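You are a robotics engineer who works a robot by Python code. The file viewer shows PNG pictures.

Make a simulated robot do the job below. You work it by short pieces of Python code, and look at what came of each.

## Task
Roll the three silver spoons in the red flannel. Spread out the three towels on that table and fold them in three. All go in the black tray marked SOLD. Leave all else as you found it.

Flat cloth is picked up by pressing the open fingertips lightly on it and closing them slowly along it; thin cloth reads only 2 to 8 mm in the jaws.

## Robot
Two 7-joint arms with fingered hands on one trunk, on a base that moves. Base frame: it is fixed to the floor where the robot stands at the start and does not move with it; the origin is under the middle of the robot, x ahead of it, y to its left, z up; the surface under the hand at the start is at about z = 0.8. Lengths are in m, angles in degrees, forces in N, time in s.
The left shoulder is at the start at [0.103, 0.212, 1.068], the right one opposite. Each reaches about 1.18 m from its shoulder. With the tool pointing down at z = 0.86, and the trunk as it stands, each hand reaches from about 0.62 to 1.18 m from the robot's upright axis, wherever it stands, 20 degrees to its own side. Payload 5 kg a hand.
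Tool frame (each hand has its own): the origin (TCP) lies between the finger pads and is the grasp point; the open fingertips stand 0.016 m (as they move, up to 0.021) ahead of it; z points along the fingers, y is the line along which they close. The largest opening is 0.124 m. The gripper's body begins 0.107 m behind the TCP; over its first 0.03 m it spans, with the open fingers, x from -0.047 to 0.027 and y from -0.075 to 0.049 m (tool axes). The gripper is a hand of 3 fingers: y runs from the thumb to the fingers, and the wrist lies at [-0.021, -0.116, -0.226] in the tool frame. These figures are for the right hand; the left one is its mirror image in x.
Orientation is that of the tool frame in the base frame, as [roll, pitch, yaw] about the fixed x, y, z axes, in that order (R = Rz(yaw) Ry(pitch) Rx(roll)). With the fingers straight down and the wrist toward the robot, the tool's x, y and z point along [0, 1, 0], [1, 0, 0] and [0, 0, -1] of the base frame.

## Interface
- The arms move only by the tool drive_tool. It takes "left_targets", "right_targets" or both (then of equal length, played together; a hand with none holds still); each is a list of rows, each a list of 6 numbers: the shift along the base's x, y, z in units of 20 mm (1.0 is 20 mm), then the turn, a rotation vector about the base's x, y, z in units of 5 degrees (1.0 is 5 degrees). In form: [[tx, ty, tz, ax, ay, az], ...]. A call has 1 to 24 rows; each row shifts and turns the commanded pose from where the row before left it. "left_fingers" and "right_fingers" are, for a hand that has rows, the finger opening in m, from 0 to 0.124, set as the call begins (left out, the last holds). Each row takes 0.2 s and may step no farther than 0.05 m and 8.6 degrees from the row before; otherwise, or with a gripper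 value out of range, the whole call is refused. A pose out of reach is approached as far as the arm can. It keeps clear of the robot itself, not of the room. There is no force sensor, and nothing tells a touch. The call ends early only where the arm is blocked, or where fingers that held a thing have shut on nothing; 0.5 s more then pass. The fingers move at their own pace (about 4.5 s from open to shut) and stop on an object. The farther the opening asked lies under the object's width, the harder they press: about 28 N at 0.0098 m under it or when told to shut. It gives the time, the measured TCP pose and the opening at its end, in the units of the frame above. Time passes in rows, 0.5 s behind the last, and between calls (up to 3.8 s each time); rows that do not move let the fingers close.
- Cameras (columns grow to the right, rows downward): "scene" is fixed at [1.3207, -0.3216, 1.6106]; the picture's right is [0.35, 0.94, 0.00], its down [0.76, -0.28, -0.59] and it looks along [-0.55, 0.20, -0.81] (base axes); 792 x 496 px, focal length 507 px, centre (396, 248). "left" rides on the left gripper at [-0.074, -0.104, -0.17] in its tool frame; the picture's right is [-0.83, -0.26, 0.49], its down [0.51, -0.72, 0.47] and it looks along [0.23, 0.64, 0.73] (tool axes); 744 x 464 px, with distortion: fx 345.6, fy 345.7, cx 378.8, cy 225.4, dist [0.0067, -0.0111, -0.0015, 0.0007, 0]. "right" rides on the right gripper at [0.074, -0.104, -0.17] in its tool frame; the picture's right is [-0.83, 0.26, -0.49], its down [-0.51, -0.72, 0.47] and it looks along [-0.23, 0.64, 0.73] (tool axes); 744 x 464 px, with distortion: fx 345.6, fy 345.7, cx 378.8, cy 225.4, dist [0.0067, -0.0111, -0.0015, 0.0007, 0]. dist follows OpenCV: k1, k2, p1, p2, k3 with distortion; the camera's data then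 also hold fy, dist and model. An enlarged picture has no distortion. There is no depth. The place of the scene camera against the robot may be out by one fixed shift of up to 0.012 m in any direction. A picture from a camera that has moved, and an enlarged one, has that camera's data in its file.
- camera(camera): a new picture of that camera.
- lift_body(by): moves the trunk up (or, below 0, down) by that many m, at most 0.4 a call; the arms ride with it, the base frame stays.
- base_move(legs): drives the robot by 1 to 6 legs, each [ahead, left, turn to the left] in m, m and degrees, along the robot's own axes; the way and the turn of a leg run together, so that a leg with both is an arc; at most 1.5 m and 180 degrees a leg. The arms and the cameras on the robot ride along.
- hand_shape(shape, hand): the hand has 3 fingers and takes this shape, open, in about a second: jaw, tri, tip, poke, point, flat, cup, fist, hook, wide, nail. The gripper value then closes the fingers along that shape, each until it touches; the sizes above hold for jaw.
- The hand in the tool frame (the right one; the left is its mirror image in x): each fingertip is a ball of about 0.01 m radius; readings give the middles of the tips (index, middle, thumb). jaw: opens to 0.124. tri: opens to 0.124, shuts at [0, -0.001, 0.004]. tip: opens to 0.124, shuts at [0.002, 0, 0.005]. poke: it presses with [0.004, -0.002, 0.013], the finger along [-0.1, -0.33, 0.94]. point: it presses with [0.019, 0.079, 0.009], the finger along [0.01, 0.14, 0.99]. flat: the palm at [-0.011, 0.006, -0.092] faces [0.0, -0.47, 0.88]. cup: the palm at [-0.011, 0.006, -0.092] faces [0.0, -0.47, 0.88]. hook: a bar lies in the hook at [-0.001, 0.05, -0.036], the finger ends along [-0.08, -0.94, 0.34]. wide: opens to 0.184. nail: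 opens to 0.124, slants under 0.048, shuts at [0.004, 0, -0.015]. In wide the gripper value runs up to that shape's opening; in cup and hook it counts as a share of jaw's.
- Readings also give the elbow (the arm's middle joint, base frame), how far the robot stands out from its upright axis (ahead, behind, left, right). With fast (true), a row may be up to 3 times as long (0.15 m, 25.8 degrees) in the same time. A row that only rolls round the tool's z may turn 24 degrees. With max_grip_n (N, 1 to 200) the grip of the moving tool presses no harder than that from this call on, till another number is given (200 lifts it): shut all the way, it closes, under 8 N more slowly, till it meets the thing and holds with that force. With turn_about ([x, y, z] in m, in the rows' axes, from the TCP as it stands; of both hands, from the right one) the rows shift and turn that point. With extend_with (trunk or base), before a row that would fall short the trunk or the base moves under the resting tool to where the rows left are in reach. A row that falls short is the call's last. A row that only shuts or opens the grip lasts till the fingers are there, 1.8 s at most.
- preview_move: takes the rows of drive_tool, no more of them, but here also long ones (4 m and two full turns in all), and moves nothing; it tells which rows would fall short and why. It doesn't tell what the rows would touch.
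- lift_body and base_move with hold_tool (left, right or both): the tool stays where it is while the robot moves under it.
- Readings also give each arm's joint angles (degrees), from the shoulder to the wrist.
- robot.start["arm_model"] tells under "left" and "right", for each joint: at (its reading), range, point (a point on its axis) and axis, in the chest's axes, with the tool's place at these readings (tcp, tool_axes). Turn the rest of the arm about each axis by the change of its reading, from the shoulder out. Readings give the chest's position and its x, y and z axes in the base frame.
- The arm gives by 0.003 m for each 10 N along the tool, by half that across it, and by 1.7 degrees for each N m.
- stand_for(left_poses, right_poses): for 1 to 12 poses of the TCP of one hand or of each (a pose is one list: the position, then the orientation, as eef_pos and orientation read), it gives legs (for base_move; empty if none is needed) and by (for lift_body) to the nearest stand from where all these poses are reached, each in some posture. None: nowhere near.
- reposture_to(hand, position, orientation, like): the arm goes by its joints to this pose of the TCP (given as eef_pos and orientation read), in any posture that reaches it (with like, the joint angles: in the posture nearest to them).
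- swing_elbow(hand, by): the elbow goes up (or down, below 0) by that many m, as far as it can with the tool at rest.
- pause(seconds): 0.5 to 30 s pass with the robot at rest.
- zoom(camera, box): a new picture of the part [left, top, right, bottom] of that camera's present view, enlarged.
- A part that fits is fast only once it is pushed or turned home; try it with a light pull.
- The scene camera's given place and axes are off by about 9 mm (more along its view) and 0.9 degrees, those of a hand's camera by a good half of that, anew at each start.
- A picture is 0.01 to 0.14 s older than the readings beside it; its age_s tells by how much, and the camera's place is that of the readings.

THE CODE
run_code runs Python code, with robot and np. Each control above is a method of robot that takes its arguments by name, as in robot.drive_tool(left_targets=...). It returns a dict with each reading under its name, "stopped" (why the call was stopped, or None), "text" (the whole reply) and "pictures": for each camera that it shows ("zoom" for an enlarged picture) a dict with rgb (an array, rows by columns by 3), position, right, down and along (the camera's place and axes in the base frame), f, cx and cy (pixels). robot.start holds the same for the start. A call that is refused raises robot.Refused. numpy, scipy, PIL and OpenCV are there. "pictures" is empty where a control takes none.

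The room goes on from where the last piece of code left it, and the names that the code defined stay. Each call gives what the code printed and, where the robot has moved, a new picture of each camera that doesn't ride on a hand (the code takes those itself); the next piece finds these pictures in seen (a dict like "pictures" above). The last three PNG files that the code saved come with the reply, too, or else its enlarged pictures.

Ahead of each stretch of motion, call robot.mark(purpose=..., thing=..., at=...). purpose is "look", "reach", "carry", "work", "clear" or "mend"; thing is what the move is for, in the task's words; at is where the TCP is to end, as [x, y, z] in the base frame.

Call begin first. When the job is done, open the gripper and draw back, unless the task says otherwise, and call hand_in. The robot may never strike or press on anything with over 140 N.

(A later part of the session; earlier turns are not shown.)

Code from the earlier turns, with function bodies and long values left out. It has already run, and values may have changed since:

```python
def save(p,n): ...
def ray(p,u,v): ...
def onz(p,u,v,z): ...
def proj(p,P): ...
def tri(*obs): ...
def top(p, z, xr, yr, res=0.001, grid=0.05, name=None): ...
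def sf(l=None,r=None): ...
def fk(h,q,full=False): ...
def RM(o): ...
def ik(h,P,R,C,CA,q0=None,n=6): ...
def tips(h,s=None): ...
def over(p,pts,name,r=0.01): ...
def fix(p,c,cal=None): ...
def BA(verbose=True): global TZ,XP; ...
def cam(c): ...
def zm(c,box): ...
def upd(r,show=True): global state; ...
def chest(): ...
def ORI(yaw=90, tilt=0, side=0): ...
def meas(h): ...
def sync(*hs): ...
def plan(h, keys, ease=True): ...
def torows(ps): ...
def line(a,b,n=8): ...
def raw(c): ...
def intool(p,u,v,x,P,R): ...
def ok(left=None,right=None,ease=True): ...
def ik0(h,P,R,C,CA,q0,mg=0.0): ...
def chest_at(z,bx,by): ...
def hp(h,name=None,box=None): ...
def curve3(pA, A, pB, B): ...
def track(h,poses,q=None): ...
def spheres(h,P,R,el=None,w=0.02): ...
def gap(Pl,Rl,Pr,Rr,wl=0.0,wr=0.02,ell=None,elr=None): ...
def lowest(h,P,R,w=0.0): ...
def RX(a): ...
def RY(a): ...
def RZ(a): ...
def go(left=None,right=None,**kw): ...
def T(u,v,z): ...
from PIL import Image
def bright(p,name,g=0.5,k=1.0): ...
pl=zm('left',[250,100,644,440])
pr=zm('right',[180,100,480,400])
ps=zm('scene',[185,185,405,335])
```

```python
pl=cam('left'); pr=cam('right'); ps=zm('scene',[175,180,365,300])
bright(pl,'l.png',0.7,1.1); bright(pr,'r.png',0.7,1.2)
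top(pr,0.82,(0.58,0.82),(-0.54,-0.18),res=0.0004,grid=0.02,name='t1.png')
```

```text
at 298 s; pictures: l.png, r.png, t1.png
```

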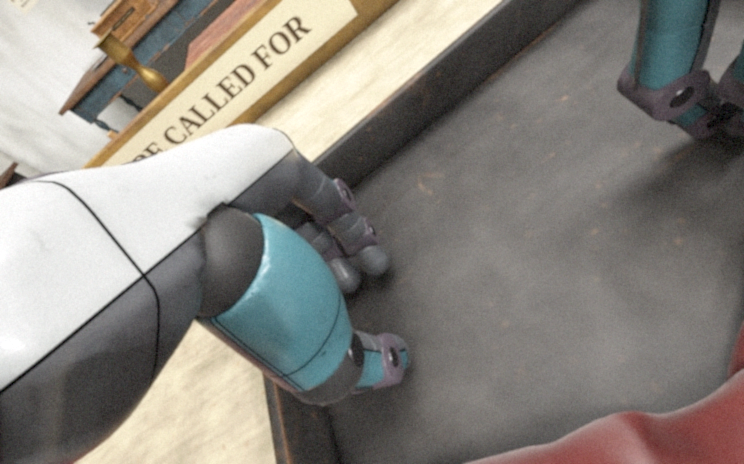

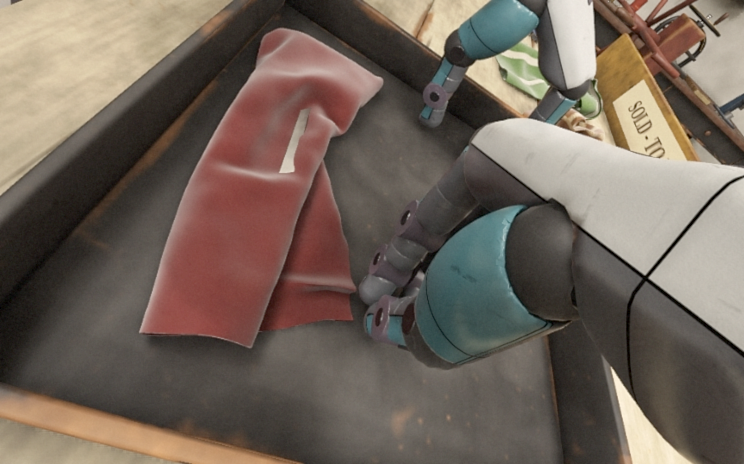

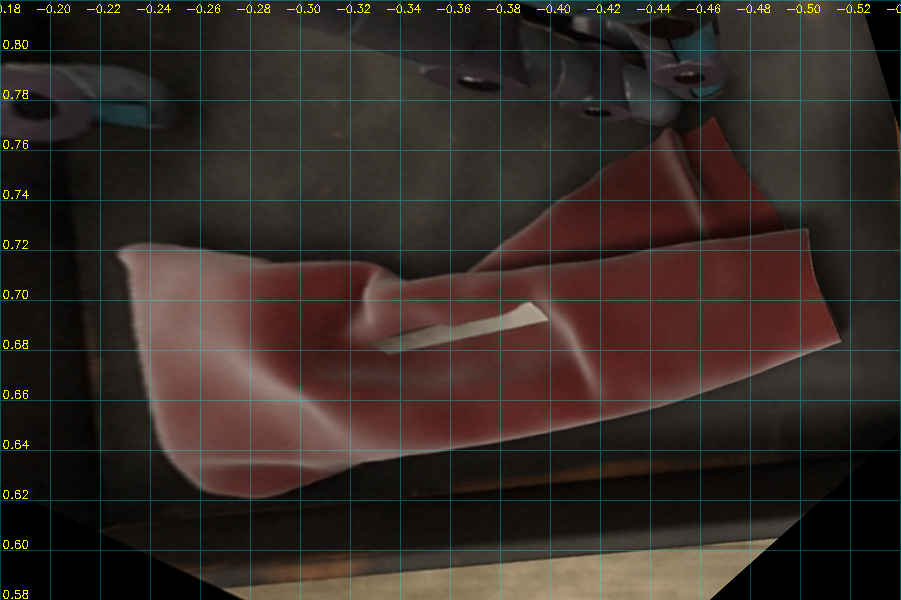

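```python
robot.mark(purpose='mend',thing='red flannel roll',at=[0.709,-0.49,0.86])
print(gap(np.array([0.686,-0.247,0.826]),ORI(100),np.array([0.709,-0.49,0.828]),ORI(103),0.065,0.055))
go(left=[(3,[0.795,-0.244,0.862],None),(12,[0.686,-0.247,0.862],ORI(100))],right=[(3,[0.785,-0.455,0.866],ORI(172)),(12,[0.709,-0.489,0.862],ORI(103))],lf=0.065,rf=0.055)
pl=cam('left'); pr=cam('right'); ps=zm('scene',[165,165,385,305])
tl=np.array(tips('left')); tr=np.array(tips('right'))
ptsR=[[p[0],p[1],0.815] for p in tr]; ptsL=[[p[0],p[1],0.815] for p in tl]
pl=zm('left',[260,150,640,464]); pr=zm('right',[150,150,530,464])
over(pl,ptsL,'l.png'); over(pr,ptsR,'r.png'); over(ps,ptsL+ptsR,'s.png')
```

```text
0.049
t 301.5 stopped None
  left [0.6863, -0.2487, 0.8623] [179.8, 0.2, 99.8] w 0.0629 q [64, 13, -79, 104, 14, -99, 88] el [0.49, 0.19, 1.04]
  right [0.7084, -0.4904, 0.8623] [-180.0, -0.2, 102.9] w 0.0528 q [50, 73, -58, 110, 48, -42, 34] el [0.24, -0.76, 1.22]
   err left [ 0.3 -1.7  0.3] [-0.2 -0.2 -0.2] tips [[0.7292, -0.251, 0.8578], [0.7254, -0.2258, 0.8571], [0.6449, -0.2567, 0.8577]]
   err right [-0.6 -1.4  0.3] [ 0.2  0.  -0.1] tips [[0.7424, -0.4742, 0.8572], [0.7476, -0.4966, 0.8571], [0.6715, -0.4986, 0.8594]]
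at 302 s; pictures: scene, l.png, r.png, s.png
```

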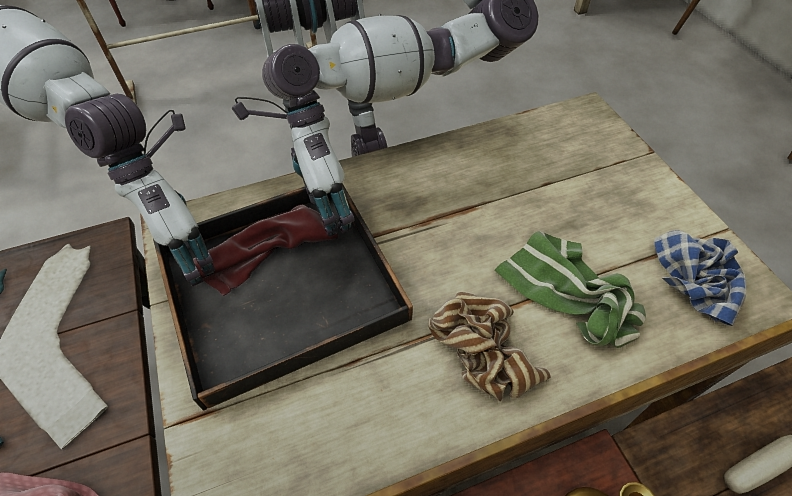

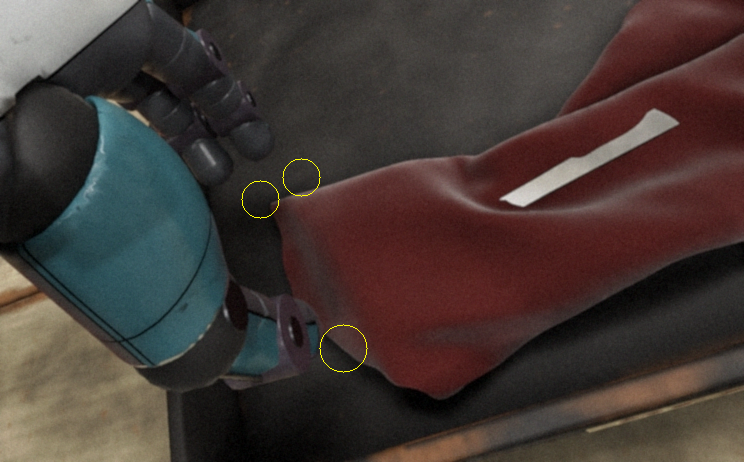

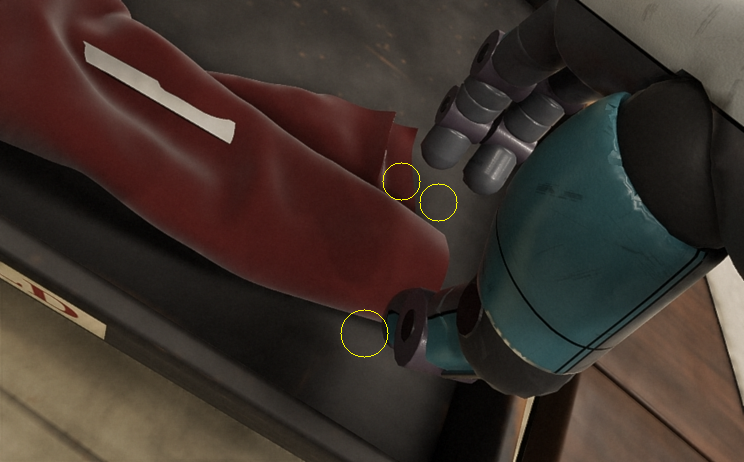

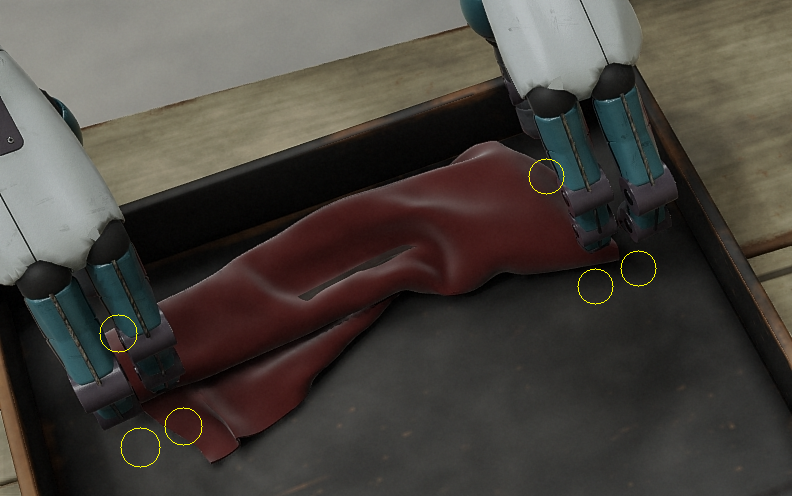

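```python
robot.mark(purpose='mend',thing='red flannel roll',at=[0.709,-0.485,0.829])
go(left=[(5,[0.686,-0.254,0.8262],ORI(100))],right=[(5,[0.709,-0.485,0.8285],ORI(103,-1.5))],show=False)
go(left=[(12,[0.683,-0.254,0.8268],None),(15,None,None)],right=[(10,[0.708,-0.485,0.8295],None),(15,None,None)],lf=0.0,rf=0.0,max_grip_n=15)
pl=zm('left',[260,150,640,464]); pr=zm('right',[150,150,530,464]); ps=zm('scene',[165,165,385,305])
save(pl,'l.png'); save(pr,'r.png'); save(ps,'s.png')
```

```text
t 308.7 stopped None
  left [0.6824, -0.2556, 0.8273] [179.9, 0.2, 99.8] w 0.0 q [63, 13, -81, 101, 12, -96, 89] el [0.48, 0.18, 1.03]
  right [0.708, -0.4865, 0.8299] [178.5, 0.2, 103.0] w 0.0 q [48, 71, -60, 108, 43, -38, 37] el [0.24, -0.75, 1.2]
   err left [-0.6 -1.6  0.5] [-0.2 -0.1 -0.2] tips [[0.6894, -0.2634, 0.8208], [0.6832, -0.2404, 0.8223], [0.6669, -0.2567, 0.822]]
   err right [ 0.  -1.5  0.4] [-0.2 -0.  -0. ] tips [[0.7106, -0.4754, 0.8238], [0.7158, -0.5014, 0.8258], [0.6955, -0.4893, 0.8248]]
at 309 s; pictures: scene, l.png, r.png, s.png
```

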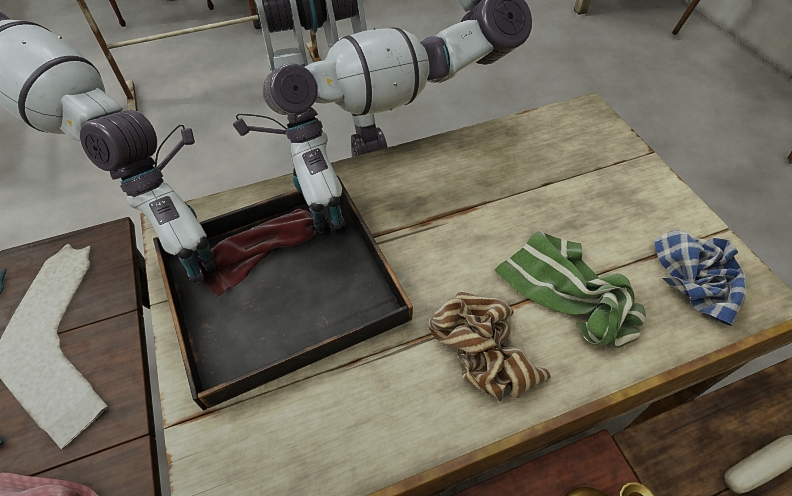

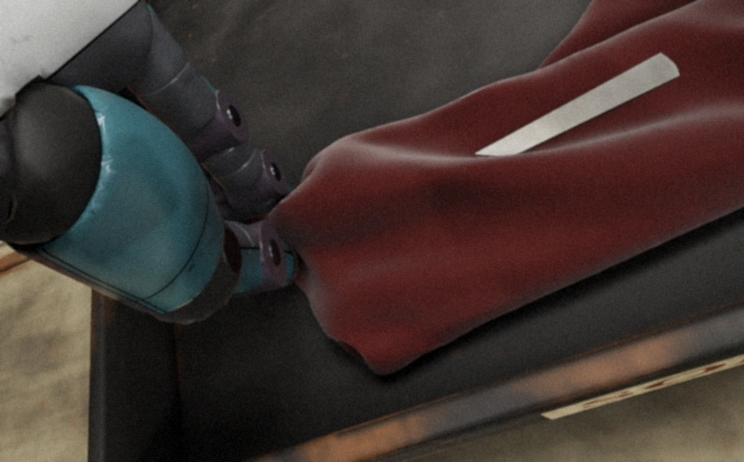

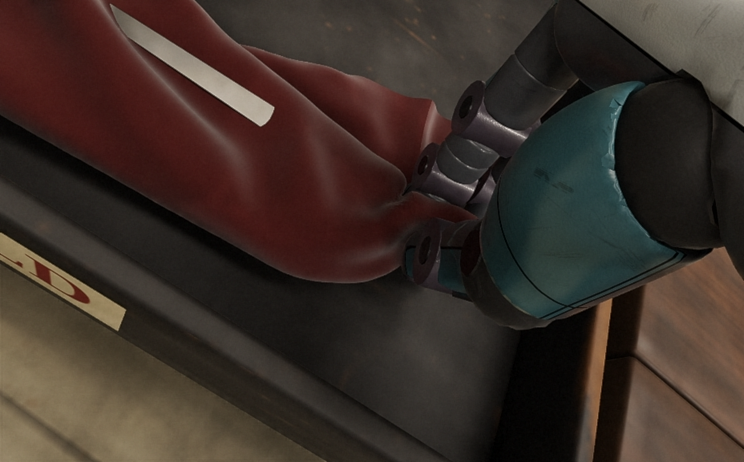

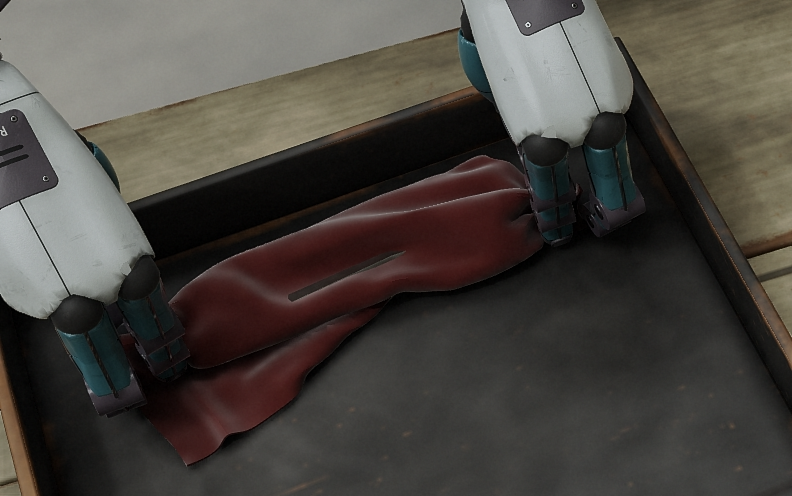

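```python
robot.mark(purpose='mend',thing='red flannel roll',at=[0.845,-0.47,0.86])
go(left=[(2,[0.686,-0.2535,0.831],None),(11,[0.822,-0.237,0.833],ORI(96)),(16,[0.824,-0.235,0.858],None)],right=[(2,[0.711,-0.485,0.834],None),(11,[0.845,-0.469,0.836],ORI(96)),(16,[0.847,-0.469,0.861],None)])
pl=zm('left',[260,150,700,464]); pr=zm('right',[100,150,530,464]); ps=zm('scene',[185,215,405,355])
save(pl,'l.png'); save(pr,'r.png'); save(ps,'s.png')
```

```text
t 312.8 stopped None
  left [0.8243, -0.2368, 0.8579] [-179.8, 0.0, 96.2] w 0.0 q [70, 12, -75, 86, 20, -84, 76] el [0.52, 0.17, 1.08]
  right [0.8474, -0.4708, 0.8608] [179.8, 0.1, 95.9] w 0.0 q [60, 57, -59, 92, 48, -50, 33] el [0.34, -0.7, 1.16]
   err left [ 0.3 -1.8 -0.1] [-0.   0.2  0.2] tips [[0.8308, -0.245, 0.8514], [0.8261, -0.2216, 0.8529], [0.8087, -0.2369, 0.8527]]
   err right [ 0.4 -1.8 -0.2] [-0.1 -0.2 -0.1] tips [[0.8512, -0.4602, 0.8546], [0.8518, -0.4858, 0.8568], [0.8355, -0.4724, 0.857]]
at 313 s; pictures: scene, l.png, r.png, s.png
```

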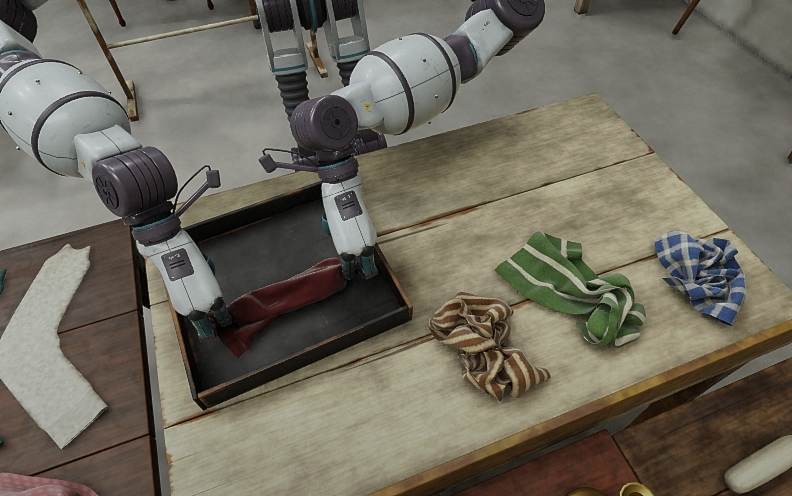

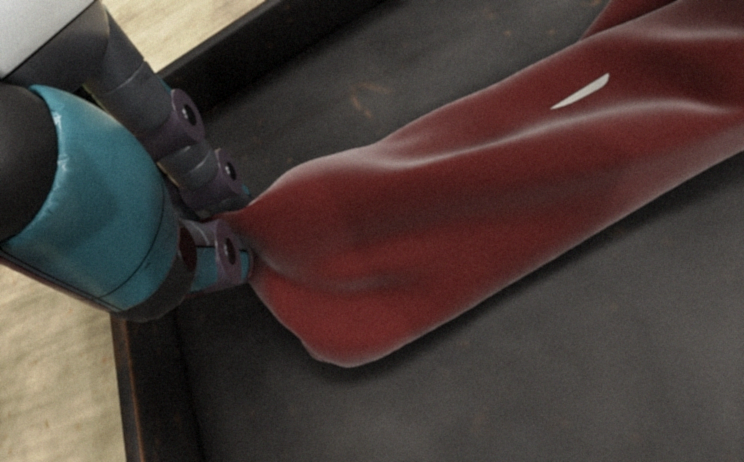

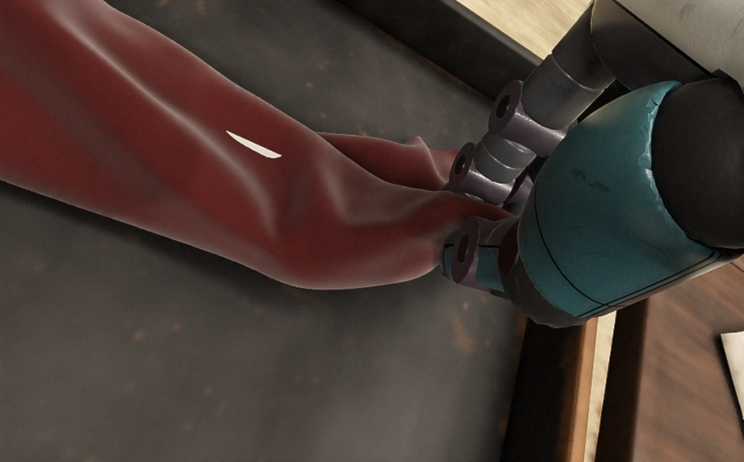

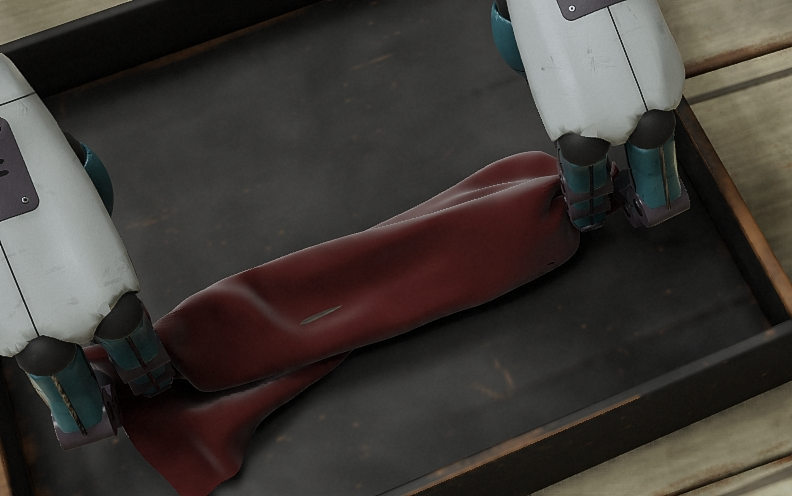

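```python
go(left=[(6,[0.823,-0.231,0.882],None)],right=[(6,[0.847,-0.472,0.885],None)])
pl=zm('left',[260,150,700,464]); pr=zm('right',[100,150,530,464]); ps=zm('scene',[185,215,405,355])
bright(pl,'l.png',0.7,1.1); bright(pr,'r.png',0.7,1.1); bright(ps,'s.png',0.7,1.3)
```

```text
t 314.4 stopped None
  left [0.8228, -0.2333, 0.8812] [-179.8, 0.0, 96.1] w 0.0 q [71, 12, -75, 88, 21, -86, 76] el [0.53, 0.18, 1.09]
  right [0.8465, -0.4739, 0.884] [179.8, 0.1, 95.9] w 0.0 q [61, 58, -58, 94, 49, -52, 32] el [0.34, -0.7, 1.16]
   err left [-0.2 -2.3 -0.8] [-0.   0.2  0.1] tips [[0.8293, -0.2416, 0.8747], [0.8246, -0.2181, 0.8762], [0.8072, -0.2334, 0.876]]
   err right [-0.5 -1.9 -1. ] [-0.1 -0.2 -0.1] tips [[0.8503, -0.4633, 0.8778], [0.8509, -0.4889, 0.88], [0.8346, -0.4755, 0.8802]]
at 315 s; pictures: scene, l.png, r.png, s.png
```

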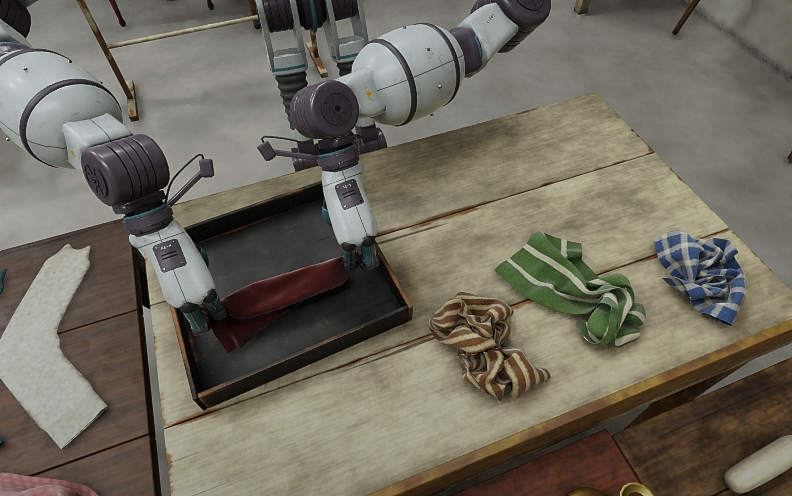

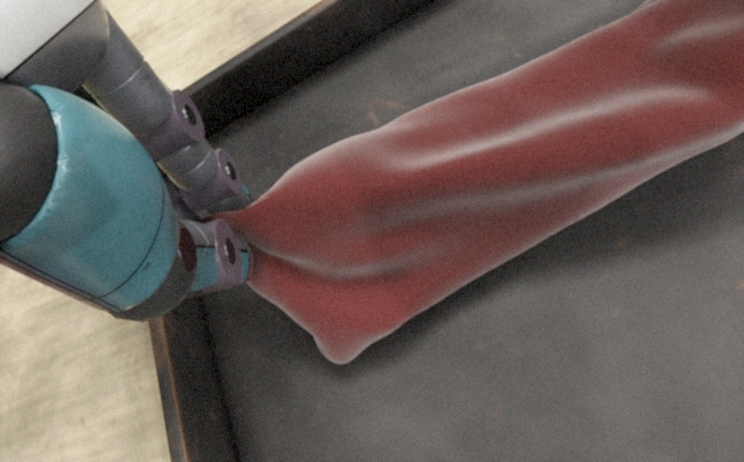

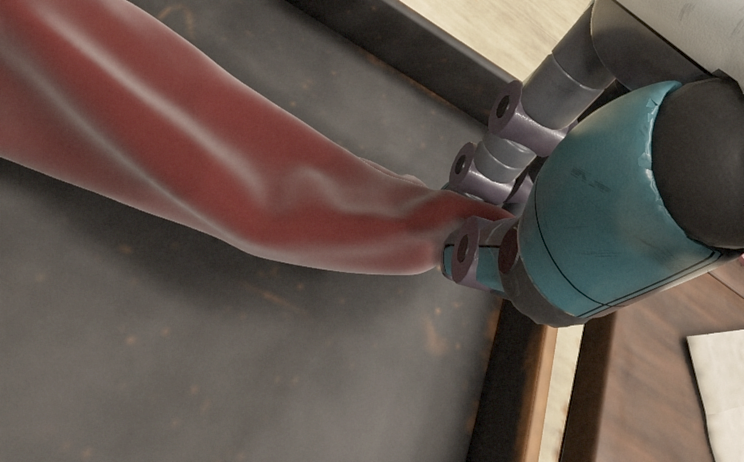

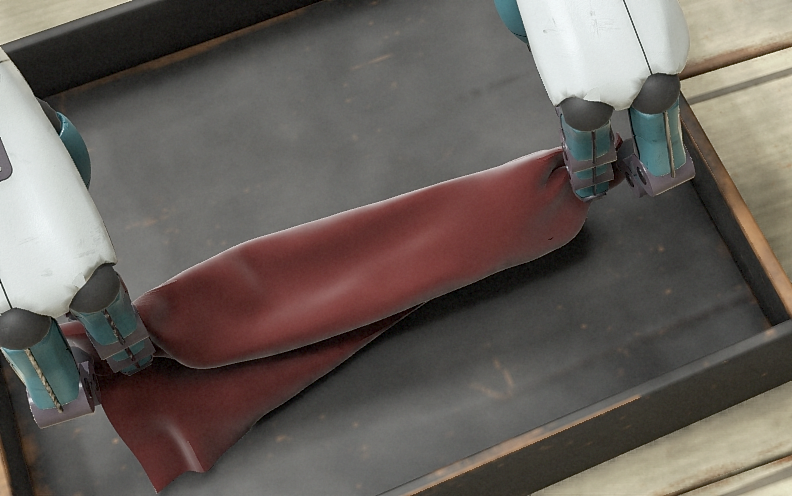

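```python
def onx(p,u,v,x):
    a=onz(p,u,v,0.8); b=onz(p,u,v,0.9); a=np.array(a);b=np.array(b)
    t=(x-a[0])/(b[0]-a[0]); return np.round(a+t*(b-a),3)
for uv in [(555,248),(480,280),(425,302),(320,342),(205,368)]:
    print(uv,[onx(ps,*uv,x) for x in (0.835,0.85,0.865)])
print('loop corner', [np.round(onz(pl,340,360,z),3) for z in (0.815,0.83,0.845)])
print('far sil', [np.round(onz(pl,330,150,z),3) for z in (0.82,0.835,0.85)])
print('far sil R', [np.round(onz(pr,330,135,z),3) for z in (0.82,0.835,0.85)])
print('edge',[np.round(onz(ps,*uv,0.814),3) for uv in [(158,492),(205,472),(260,420),(425,303)]])
```

```text
(555, 248) [array([ 0.835, -0.262,  0.838]), array([ 0.85 , -0.264,  0.862]), array([ 0.865, -0.265,  0.886])]
(480, 280) [array([ 0.835, -0.301,  0.83 ]), array([ 0.85 , -0.302,  0.854]), array([ 0.865, -0.303,  0.878])]
(425, 302) [array([ 0.835, -0.33 ,  0.825]), array([ 0.85, -0.33,  0.85]), array([ 0.865, -0.329,  0.874])]
(320, 342) [array([ 0.835, -0.384,  0.818]), array([ 0.85 , -0.382,  0.843]), array([ 0.865, -0.38 ,  0.867])]
(205, 368) [array([ 0.835, -0.439,  0.826]), array([ 0.85 , -0.435,  0.851]), array([ 0.865, -0.432,  0.875])]
loop corner [array([ 0.775, -0.249,  0.815]), array([ 0.772, -0.254,  0.83 ]), array([ 0.769, -0.258,  0.845])]
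far sil [array([ 0.87 , -0.277,  0.82 ]), array([ 0.861, -0.28 ,  0.835]), array([ 0.852, -0.283,  0.85 ])]
far sil R [array([ 0.879, -0.404,  0.82 ]), array([ 0.87 , -0.405,  0.835]), array([ 0.861, -0.405,  0.85 ])]
edge [array([ 0.885, -0.473,  0.814]), array([ 0.883, -0.45 ,  0.814]), array([ 0.865, -0.421,  0.814]), array([ 0.828, -0.33 ,  0.814])]
at 315 s; pictures: none, as the robot has not moved
```

```python
robot.mark(purpose='mend',thing='red flannel roll',at=[0.775,-0.479,0.905])
go(left=[(10,[0.751,-0.238,0.905],None)],right=[(10,[0.775,-0.479,0.905],None)])
pl=zm('left',[260,150,700,464]); pr=zm('right',[100,150,530,464]); ps=zm('scene',[175,180,395,320])
bright(pl,'l.png',0.7,1.1); bright(pr,'r.png',0.7,1.1); bright(ps,'s.png',0.7,1.3)
```

```text
t 317.0 stopped None
  left [0.7508, -0.2396, 0.9048] [-179.9, 0.0, 96.2] w 0.0 q [70, 14, -76, 100, 20, -94, 80] el [0.52, 0.19, 1.08]
  right [0.7745, -0.4804, 0.9044] [-179.9, -0.1, 95.8] w 0.0 q [58, 66, -58, 106, 48, -52, 38] el [0.29, -0.74, 1.2]
   err left [-0.2 -1.6 -0.2] [-0.   0.1  0.2] tips [[0.7573, -0.2478, 0.8983], [0.7526, -0.2244, 0.8998], [0.7352, -0.2397, 0.8995]]
   err right [-0.5 -1.4 -0.6] [ 0.1  0.1 -0.2] tips [[0.7783, -0.4697, 0.8982], [0.7788, -0.4954, 0.9004], [0.7626, -0.482, 0.9006]]
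at 317 s; pictures: scene, l.png, r.png, s.png
```

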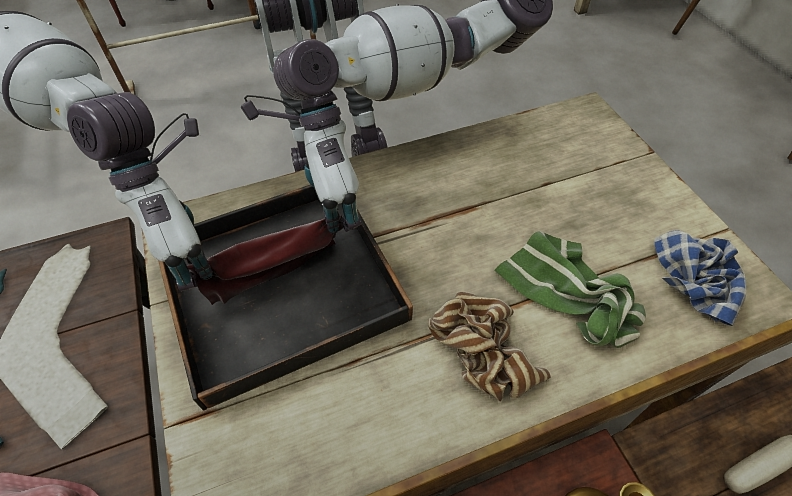

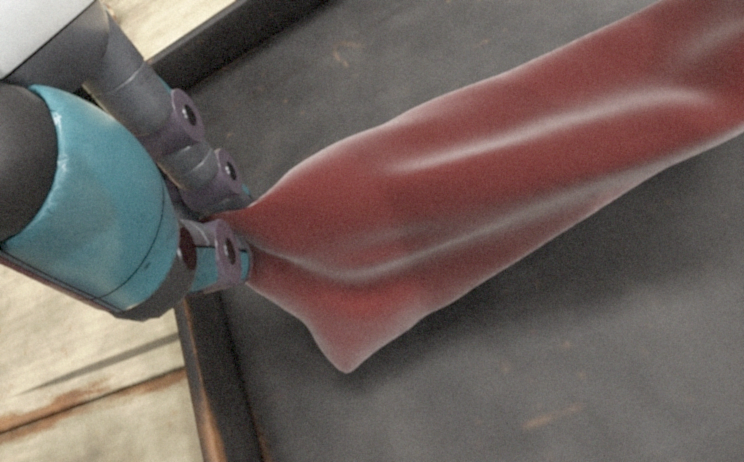

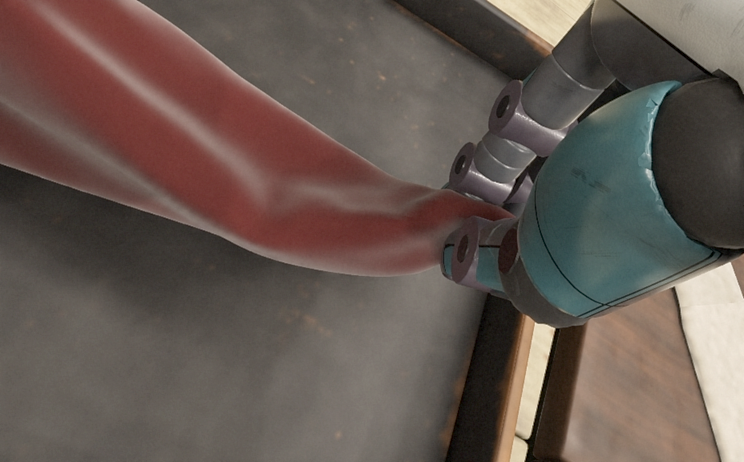

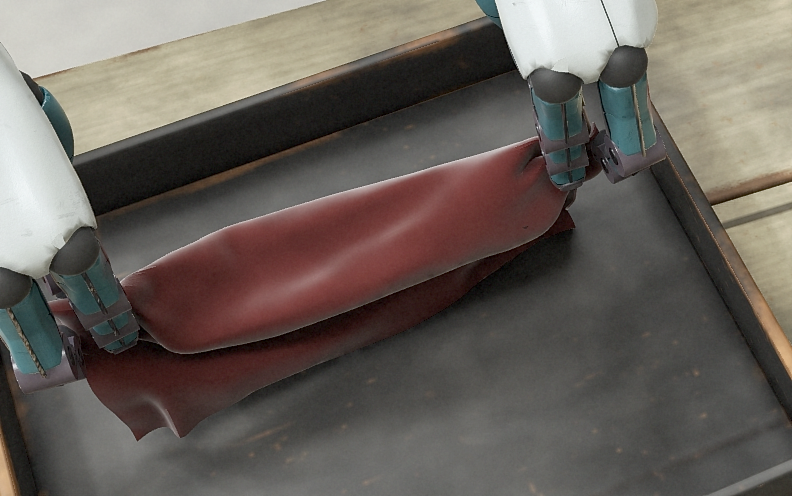

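```python
print('edge',[np.round(onz(ps,*uv,0.814),3) for uv in [(137,440),(182,436),(260,388),(430,318),(575,230)]])
go(left=[(5,[0.712,-0.2415,0.880],None),(10,[0.682,-0.245,0.856],None)],right=[(5,[0.738,-0.482,0.880],None),(10,[0.708,-0.485,0.858],None)])
pl=zm('left',[260,100,700,464]); pr=zm('right',[100,100,530,464]); ps=zm('scene',[165,165,385,305])
bright(pl,'l.png',0.7,1.1); bright(pr,'r.png',0.7,1.1); bright(ps,'s.png',0.7,1.3)
```

```text
edge [array([ 0.78 , -0.485,  0.814]), array([ 0.786, -0.463,  0.814]), array([ 0.771, -0.421,  0.814]), array([ 0.759, -0.33 ,  0.814]), array([ 0.73 , -0.243,  0.814])]
t 319.8 stopped None
  left [0.6817, -0.2471, 0.8561] [-179.9, 0.0, 96.2] w 0.0 q [64, 14, -80, 104, 15, -96, 86] el [0.49, 0.2, 1.05]
  right [0.7079, -0.4864, 0.8571] [-179.9, -0.1, 95.9] w 0.0 q [49, 72, -59, 112, 41, -46, 46] el [0.24, -0.76, 1.21]
   err left [-0.3 -2.1  0.1] [-0.   0.1  0.2] tips [[0.6882, -0.2553, 0.8496], [0.6835, -0.2319, 0.8511], [0.6661, -0.2472, 0.8508]]
   err right [-0.1 -1.4 -0.9] [ 0.1  0.1 -0.1] tips [[0.7117, -0.4757, 0.8509], [0.7123, -0.5014, 0.8531], [0.696, -0.488, 0.8533]]
at 320 s; pictures: scene, l.png, r.png, s.png
```

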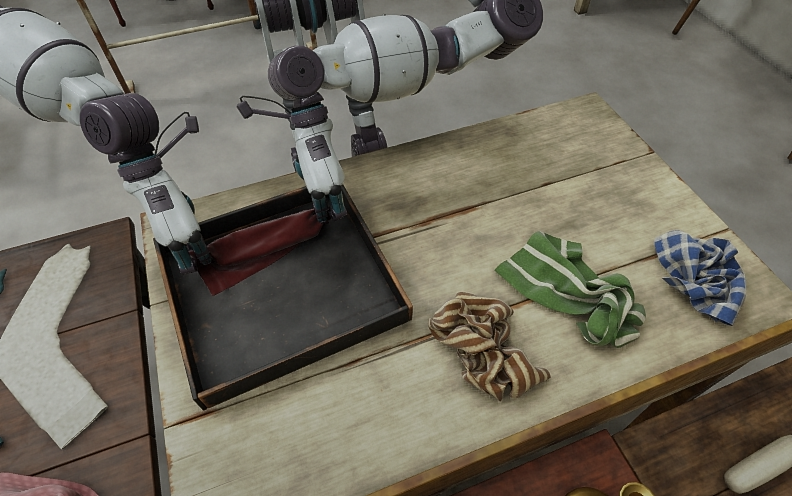

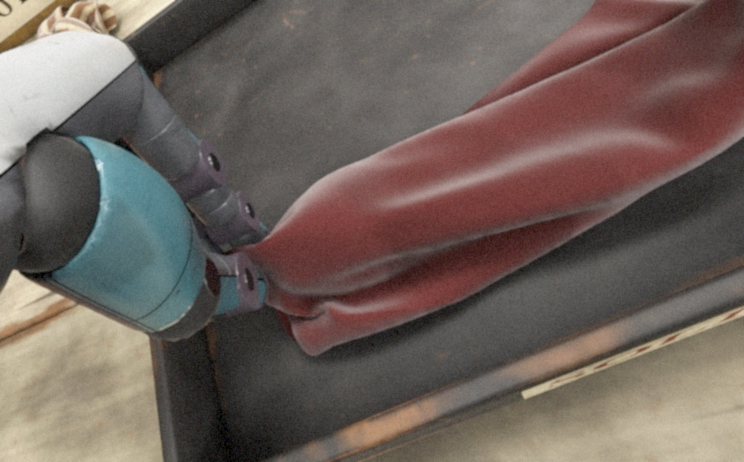

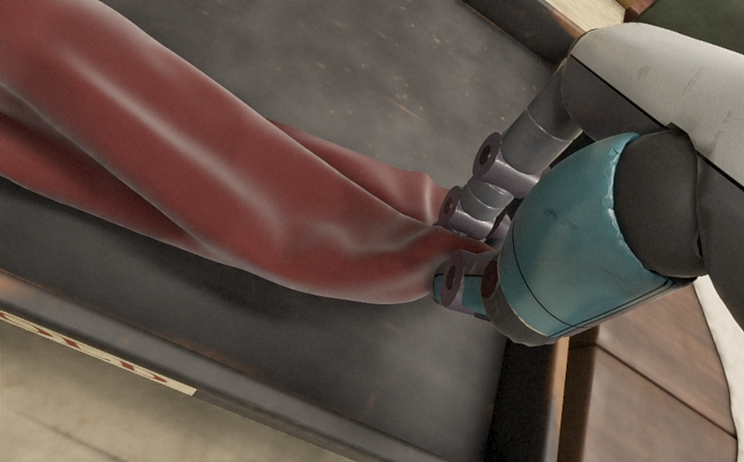

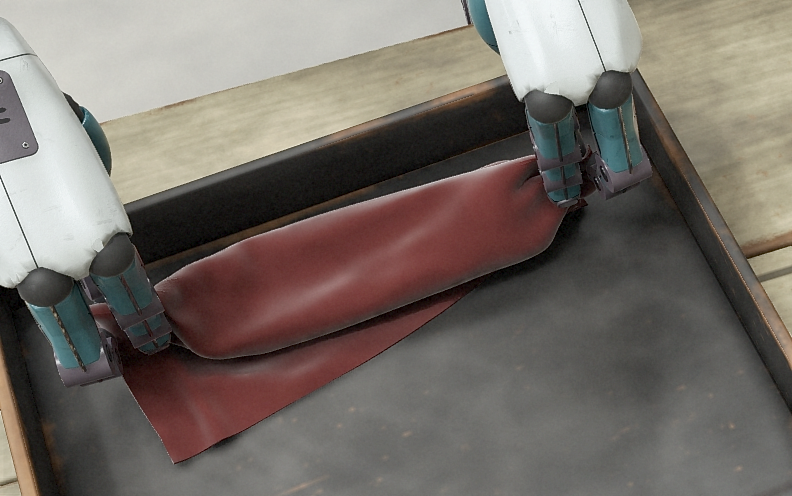

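```python
print('edge',[np.round(onz(ps,*uv,0.814),3) for uv in [(175,463),(260,420),(380,352),(475,288),(585,205),(125,365)]])
print('left loop',[np.round(onz(pl,312,350,z),3) for z in (0.815,0.825,0.835)])
print('far sil L', [np.round(onz(pl,330,175,z),3) for z in (0.82,0.83,0.84)], [onx(ps,545,250,x) for x in (0.69,0.70,0.71)])
top(pl,0.825,(0.60,0.80),(-0.50,-0.20),res=0.0004,grid=0.02,name='t1.png')
top(ps,0.814,(0.60,0.80),(-0.52,-0.20),res=0.0004,grid=0.02,name='t2.png')
pz=zm('scene',[300,195,360,245]); bright(pz,'s.png',0.6,1.5)
```

```text
edge [array([ 0.763, -0.481,  0.814]), array([ 0.752, -0.436,  0.814]), array([ 0.731, -0.37 ,  0.814]), array([ 0.707, -0.313,  0.814]), array([ 0.672, -0.241,  0.814]), array([ 0.693, -0.498,  0.814])]
left loop [array([ 0.642, -0.258,  0.815]), array([ 0.64 , -0.262,  0.825]), array([ 0.637, -0.265,  0.835])]
far sil L [array([ 0.725, -0.296,  0.82 ]), array([ 0.719, -0.298,  0.83 ]), array([ 0.712, -0.299,  0.84 ])] [array([ 0.69 , -0.27 ,  0.807]), array([ 0.7  , -0.271,  0.82 ]), array([ 0.71 , -0.272,  0.833])]
at 320 s; pictures: t1.png, t2.png, s.png
```

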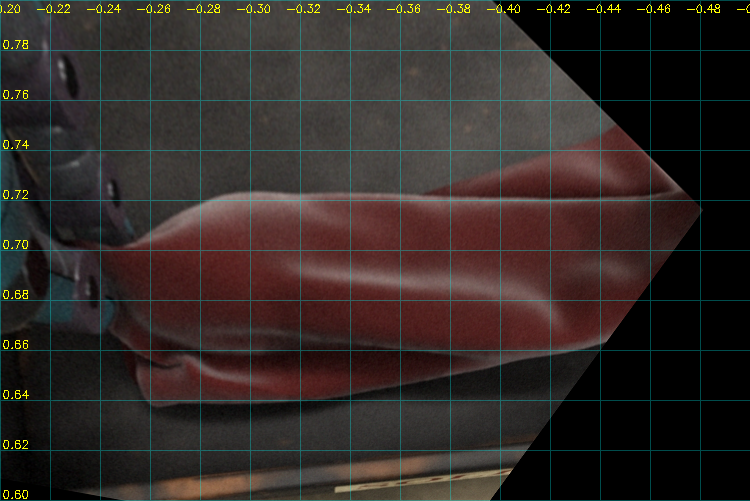

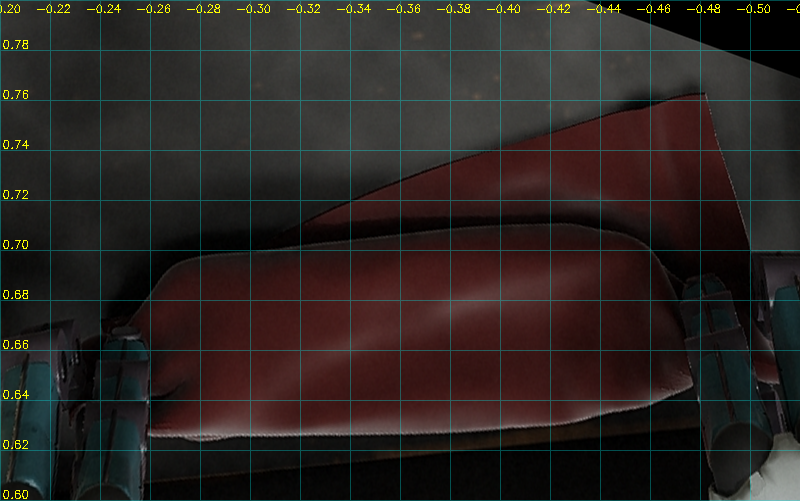

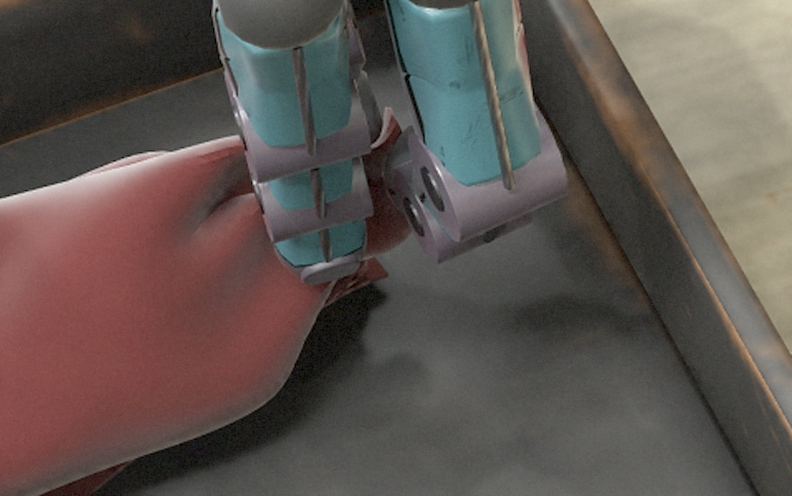

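```python
robot.mark(purpose='mend',thing='red flannel roll',at=[0.825,-0.474,0.965])
go(left=[(6,[0.715,-0.2415,0.925],None),(13,[0.80,-0.233,0.962],None)],right=[(6,[0.74,-0.482,0.925],None),(13,[0.824,-0.474,0.962],None)])
pl=zm('left',[260,100,700,464]); pr=zm('right',[100,100,530,464]); ps=zm('scene',[165,175,385,315])
bright(pl,'l.png',0.7,1.1); bright(pr,'r.png',0.7,1.1); bright(ps,'s.png',0.7,1.3)
```

```text
t 323.0 stopped None
  left [0.7998, -0.235, 0.9626] [-179.8, -0.1, 96.1] w 0.0 q [74, 13, -72, 96, 24, -94, 76] el [0.54, 0.19, 1.12]
  right [0.823, -0.4756, 0.9614] [179.8, 0.0, 95.9] w 0.0 q [64, 63, -56, 102, 53, -58, 33] el [0.32, -0.72, 1.2]
   err left [-0.2 -2.   0.6] [0.1 0.2 0.1] tips [[0.8063, -0.2432, 0.9561], [0.8016, -0.2198, 0.9576], [0.7842, -0.235, 0.9574]]
   err right [-1.  -1.6 -0.6] [ 0.  -0.2 -0.1] tips [[0.8268, -0.4649, 0.9552], [0.8274, -0.4906, 0.9574], [0.8111, -0.4772, 0.9576]]
at 323 s; pictures: scene, l.png, r.png, s.png
```

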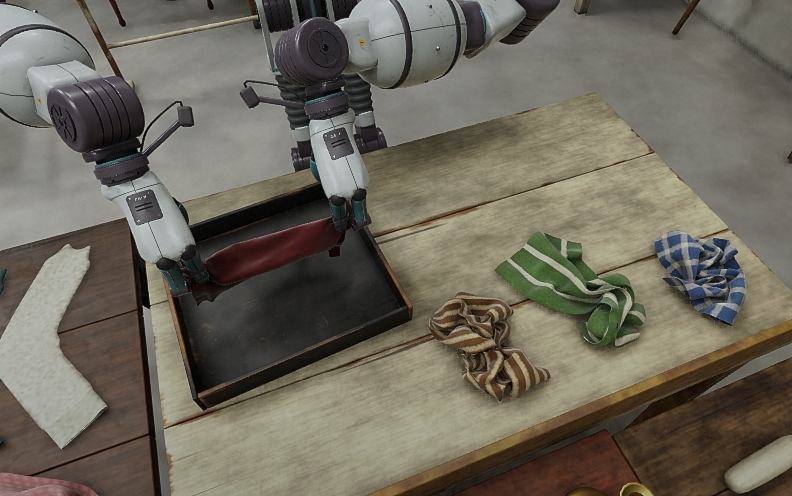

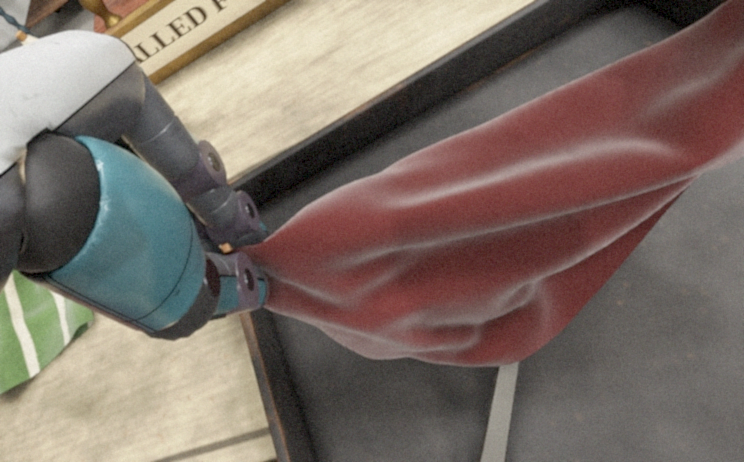

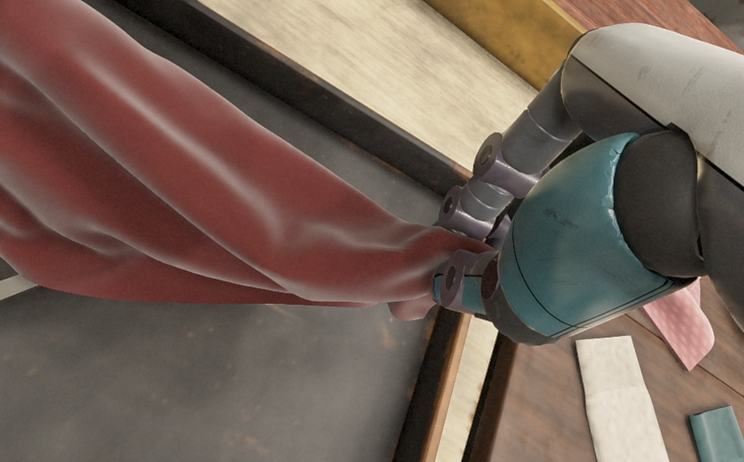

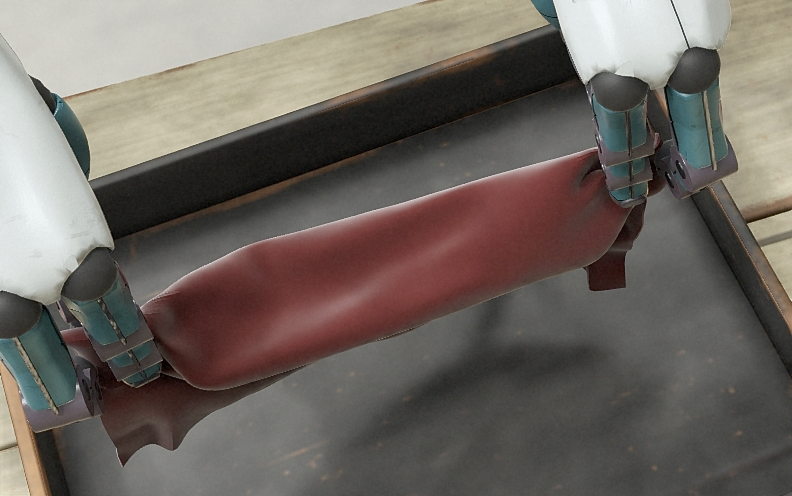

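```python
pl=cam('left'); pr=cam('right'); ps=zm('scene',[200,190,370,300])
bright(pl,'l.png',0.7,1.1); bright(pr,'r.png',0.7,1.1); bright(ps,'s.png',0.6,1.5)
```

```text
at 323 s; pictures: l.png, r.png, s.png
```

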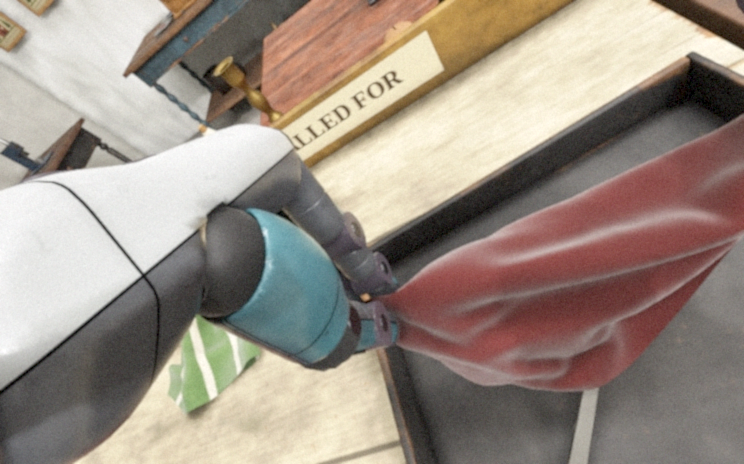

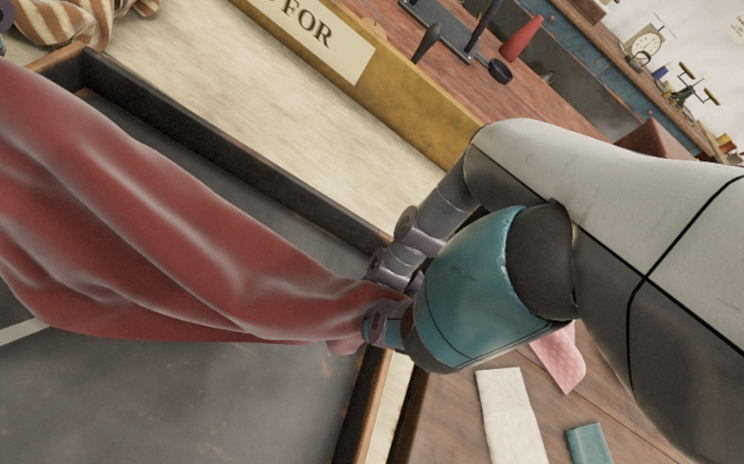

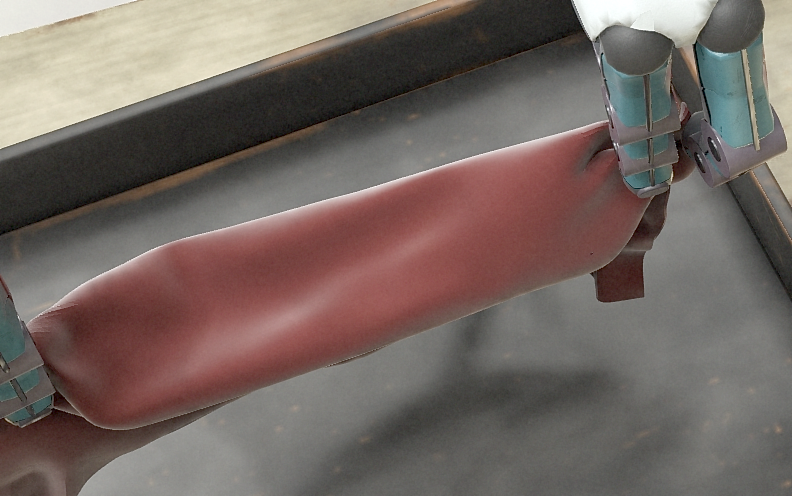

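```python
def plane(p,a,b):
    A=np.array(onz(p,*a,0.8)); B=np.array(onz(p,*b,0.8)); C=np.array(p['position'])
    n=np.cross(A-C,B-C); return n/np.linalg.norm(n),C
def hit(p,uv,pln):
    n,C=pln; O=np.array(p['position']); d=np.array(onz(p,*uv,0.8))-O
    return O+d*(n@(C-O))/(n@d)
PLn=plane(pl,(590,391),(579,463))
print([np.round(hit(pr,uv,PLn),3) for uv in [(45,323),(1,338)]])
PRn=plane(pr,(45,323),(1,338))
print([np.round(hit(pl,uv,PRn),3) for uv in [(590,391),(579,463)]])
print(pl['position'],pr['position'])
z1=zm('left',[480,280,744,464]); bright(z1,'l.png',0.7,1.1)
z2=zm('right',[0,200,200,380]); bright(z2,'r.png',0.7,1.1)
```

```text
[array([ 0.743, -0.325,  0.863]), array([ 0.728, -0.313,  0.857])]
[array([ 0.74 , -0.323,  0.862]), array([ 0.707, -0.298,  0.85 ])]
[ 0.70786891 -0.31980518  1.13165071] [ 0.71801493 -0.41005339  1.12761838]
at 323 s; pictures: l.png, r.png
```

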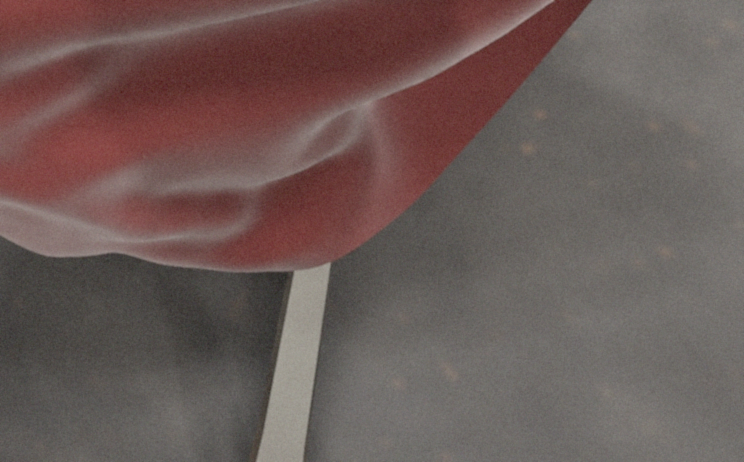

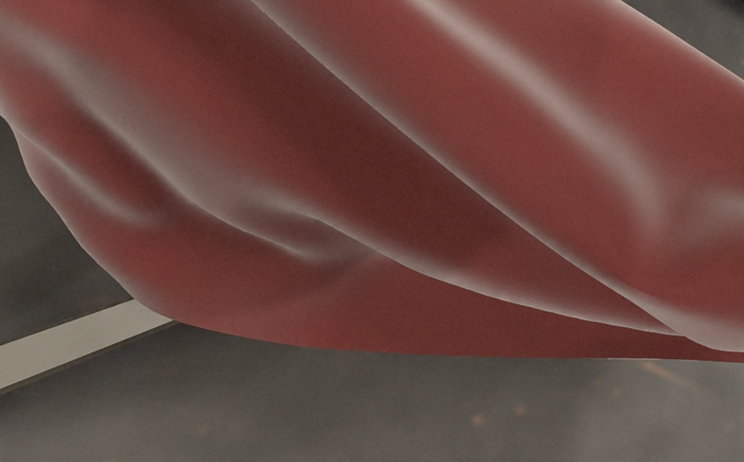

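```python
robot.mark(purpose='mend',thing='silver spoon',at=[0.824,-0.474,0.905])
go(left=[(9,[0.80,-0.233,0.905],None)],right=[(9,[0.824,-0.474,0.905],None)])
pl=cam('left'); pr=cam('right'); ps=zm('scene',[165,175,385,335])
bright(pl,'l.png',0.7,1.1); bright(pr,'r.png',0.7,1.1); bright(ps,'s.png',0.7,1.3)
```

```text
t 325.6 stopped None
  left [0.7994, -0.2354, 0.9055] [-179.8, 0.0, 96.1] w 0.0 q [71, 13, -74, 93, 22, -90, 77] el [0.53, 0.19, 1.09]
  right [0.8237, -0.4759, 0.9043] [179.8, 0.1, 95.9] w 0.0 q [61, 61, -58, 99, 49, -53, 34] el [0.32, -0.72, 1.18]
   err left [-0.6 -2.4  0.5] [-0.   0.2  0.1] tips [[0.8059, -0.2437, 0.899], [0.8012, -0.2202, 0.9005], [0.7838, -0.2355, 0.9003]]
   err right [-0.3 -1.9 -0.7] [-0.1 -0.2 -0.1] tips [[0.8275, -0.4653, 0.8981], [0.8281, -0.4909, 0.9003], [0.8118, -0.4775, 0.9005]]
at 326 s; pictures: scene, l.png, r.png, s.png
```

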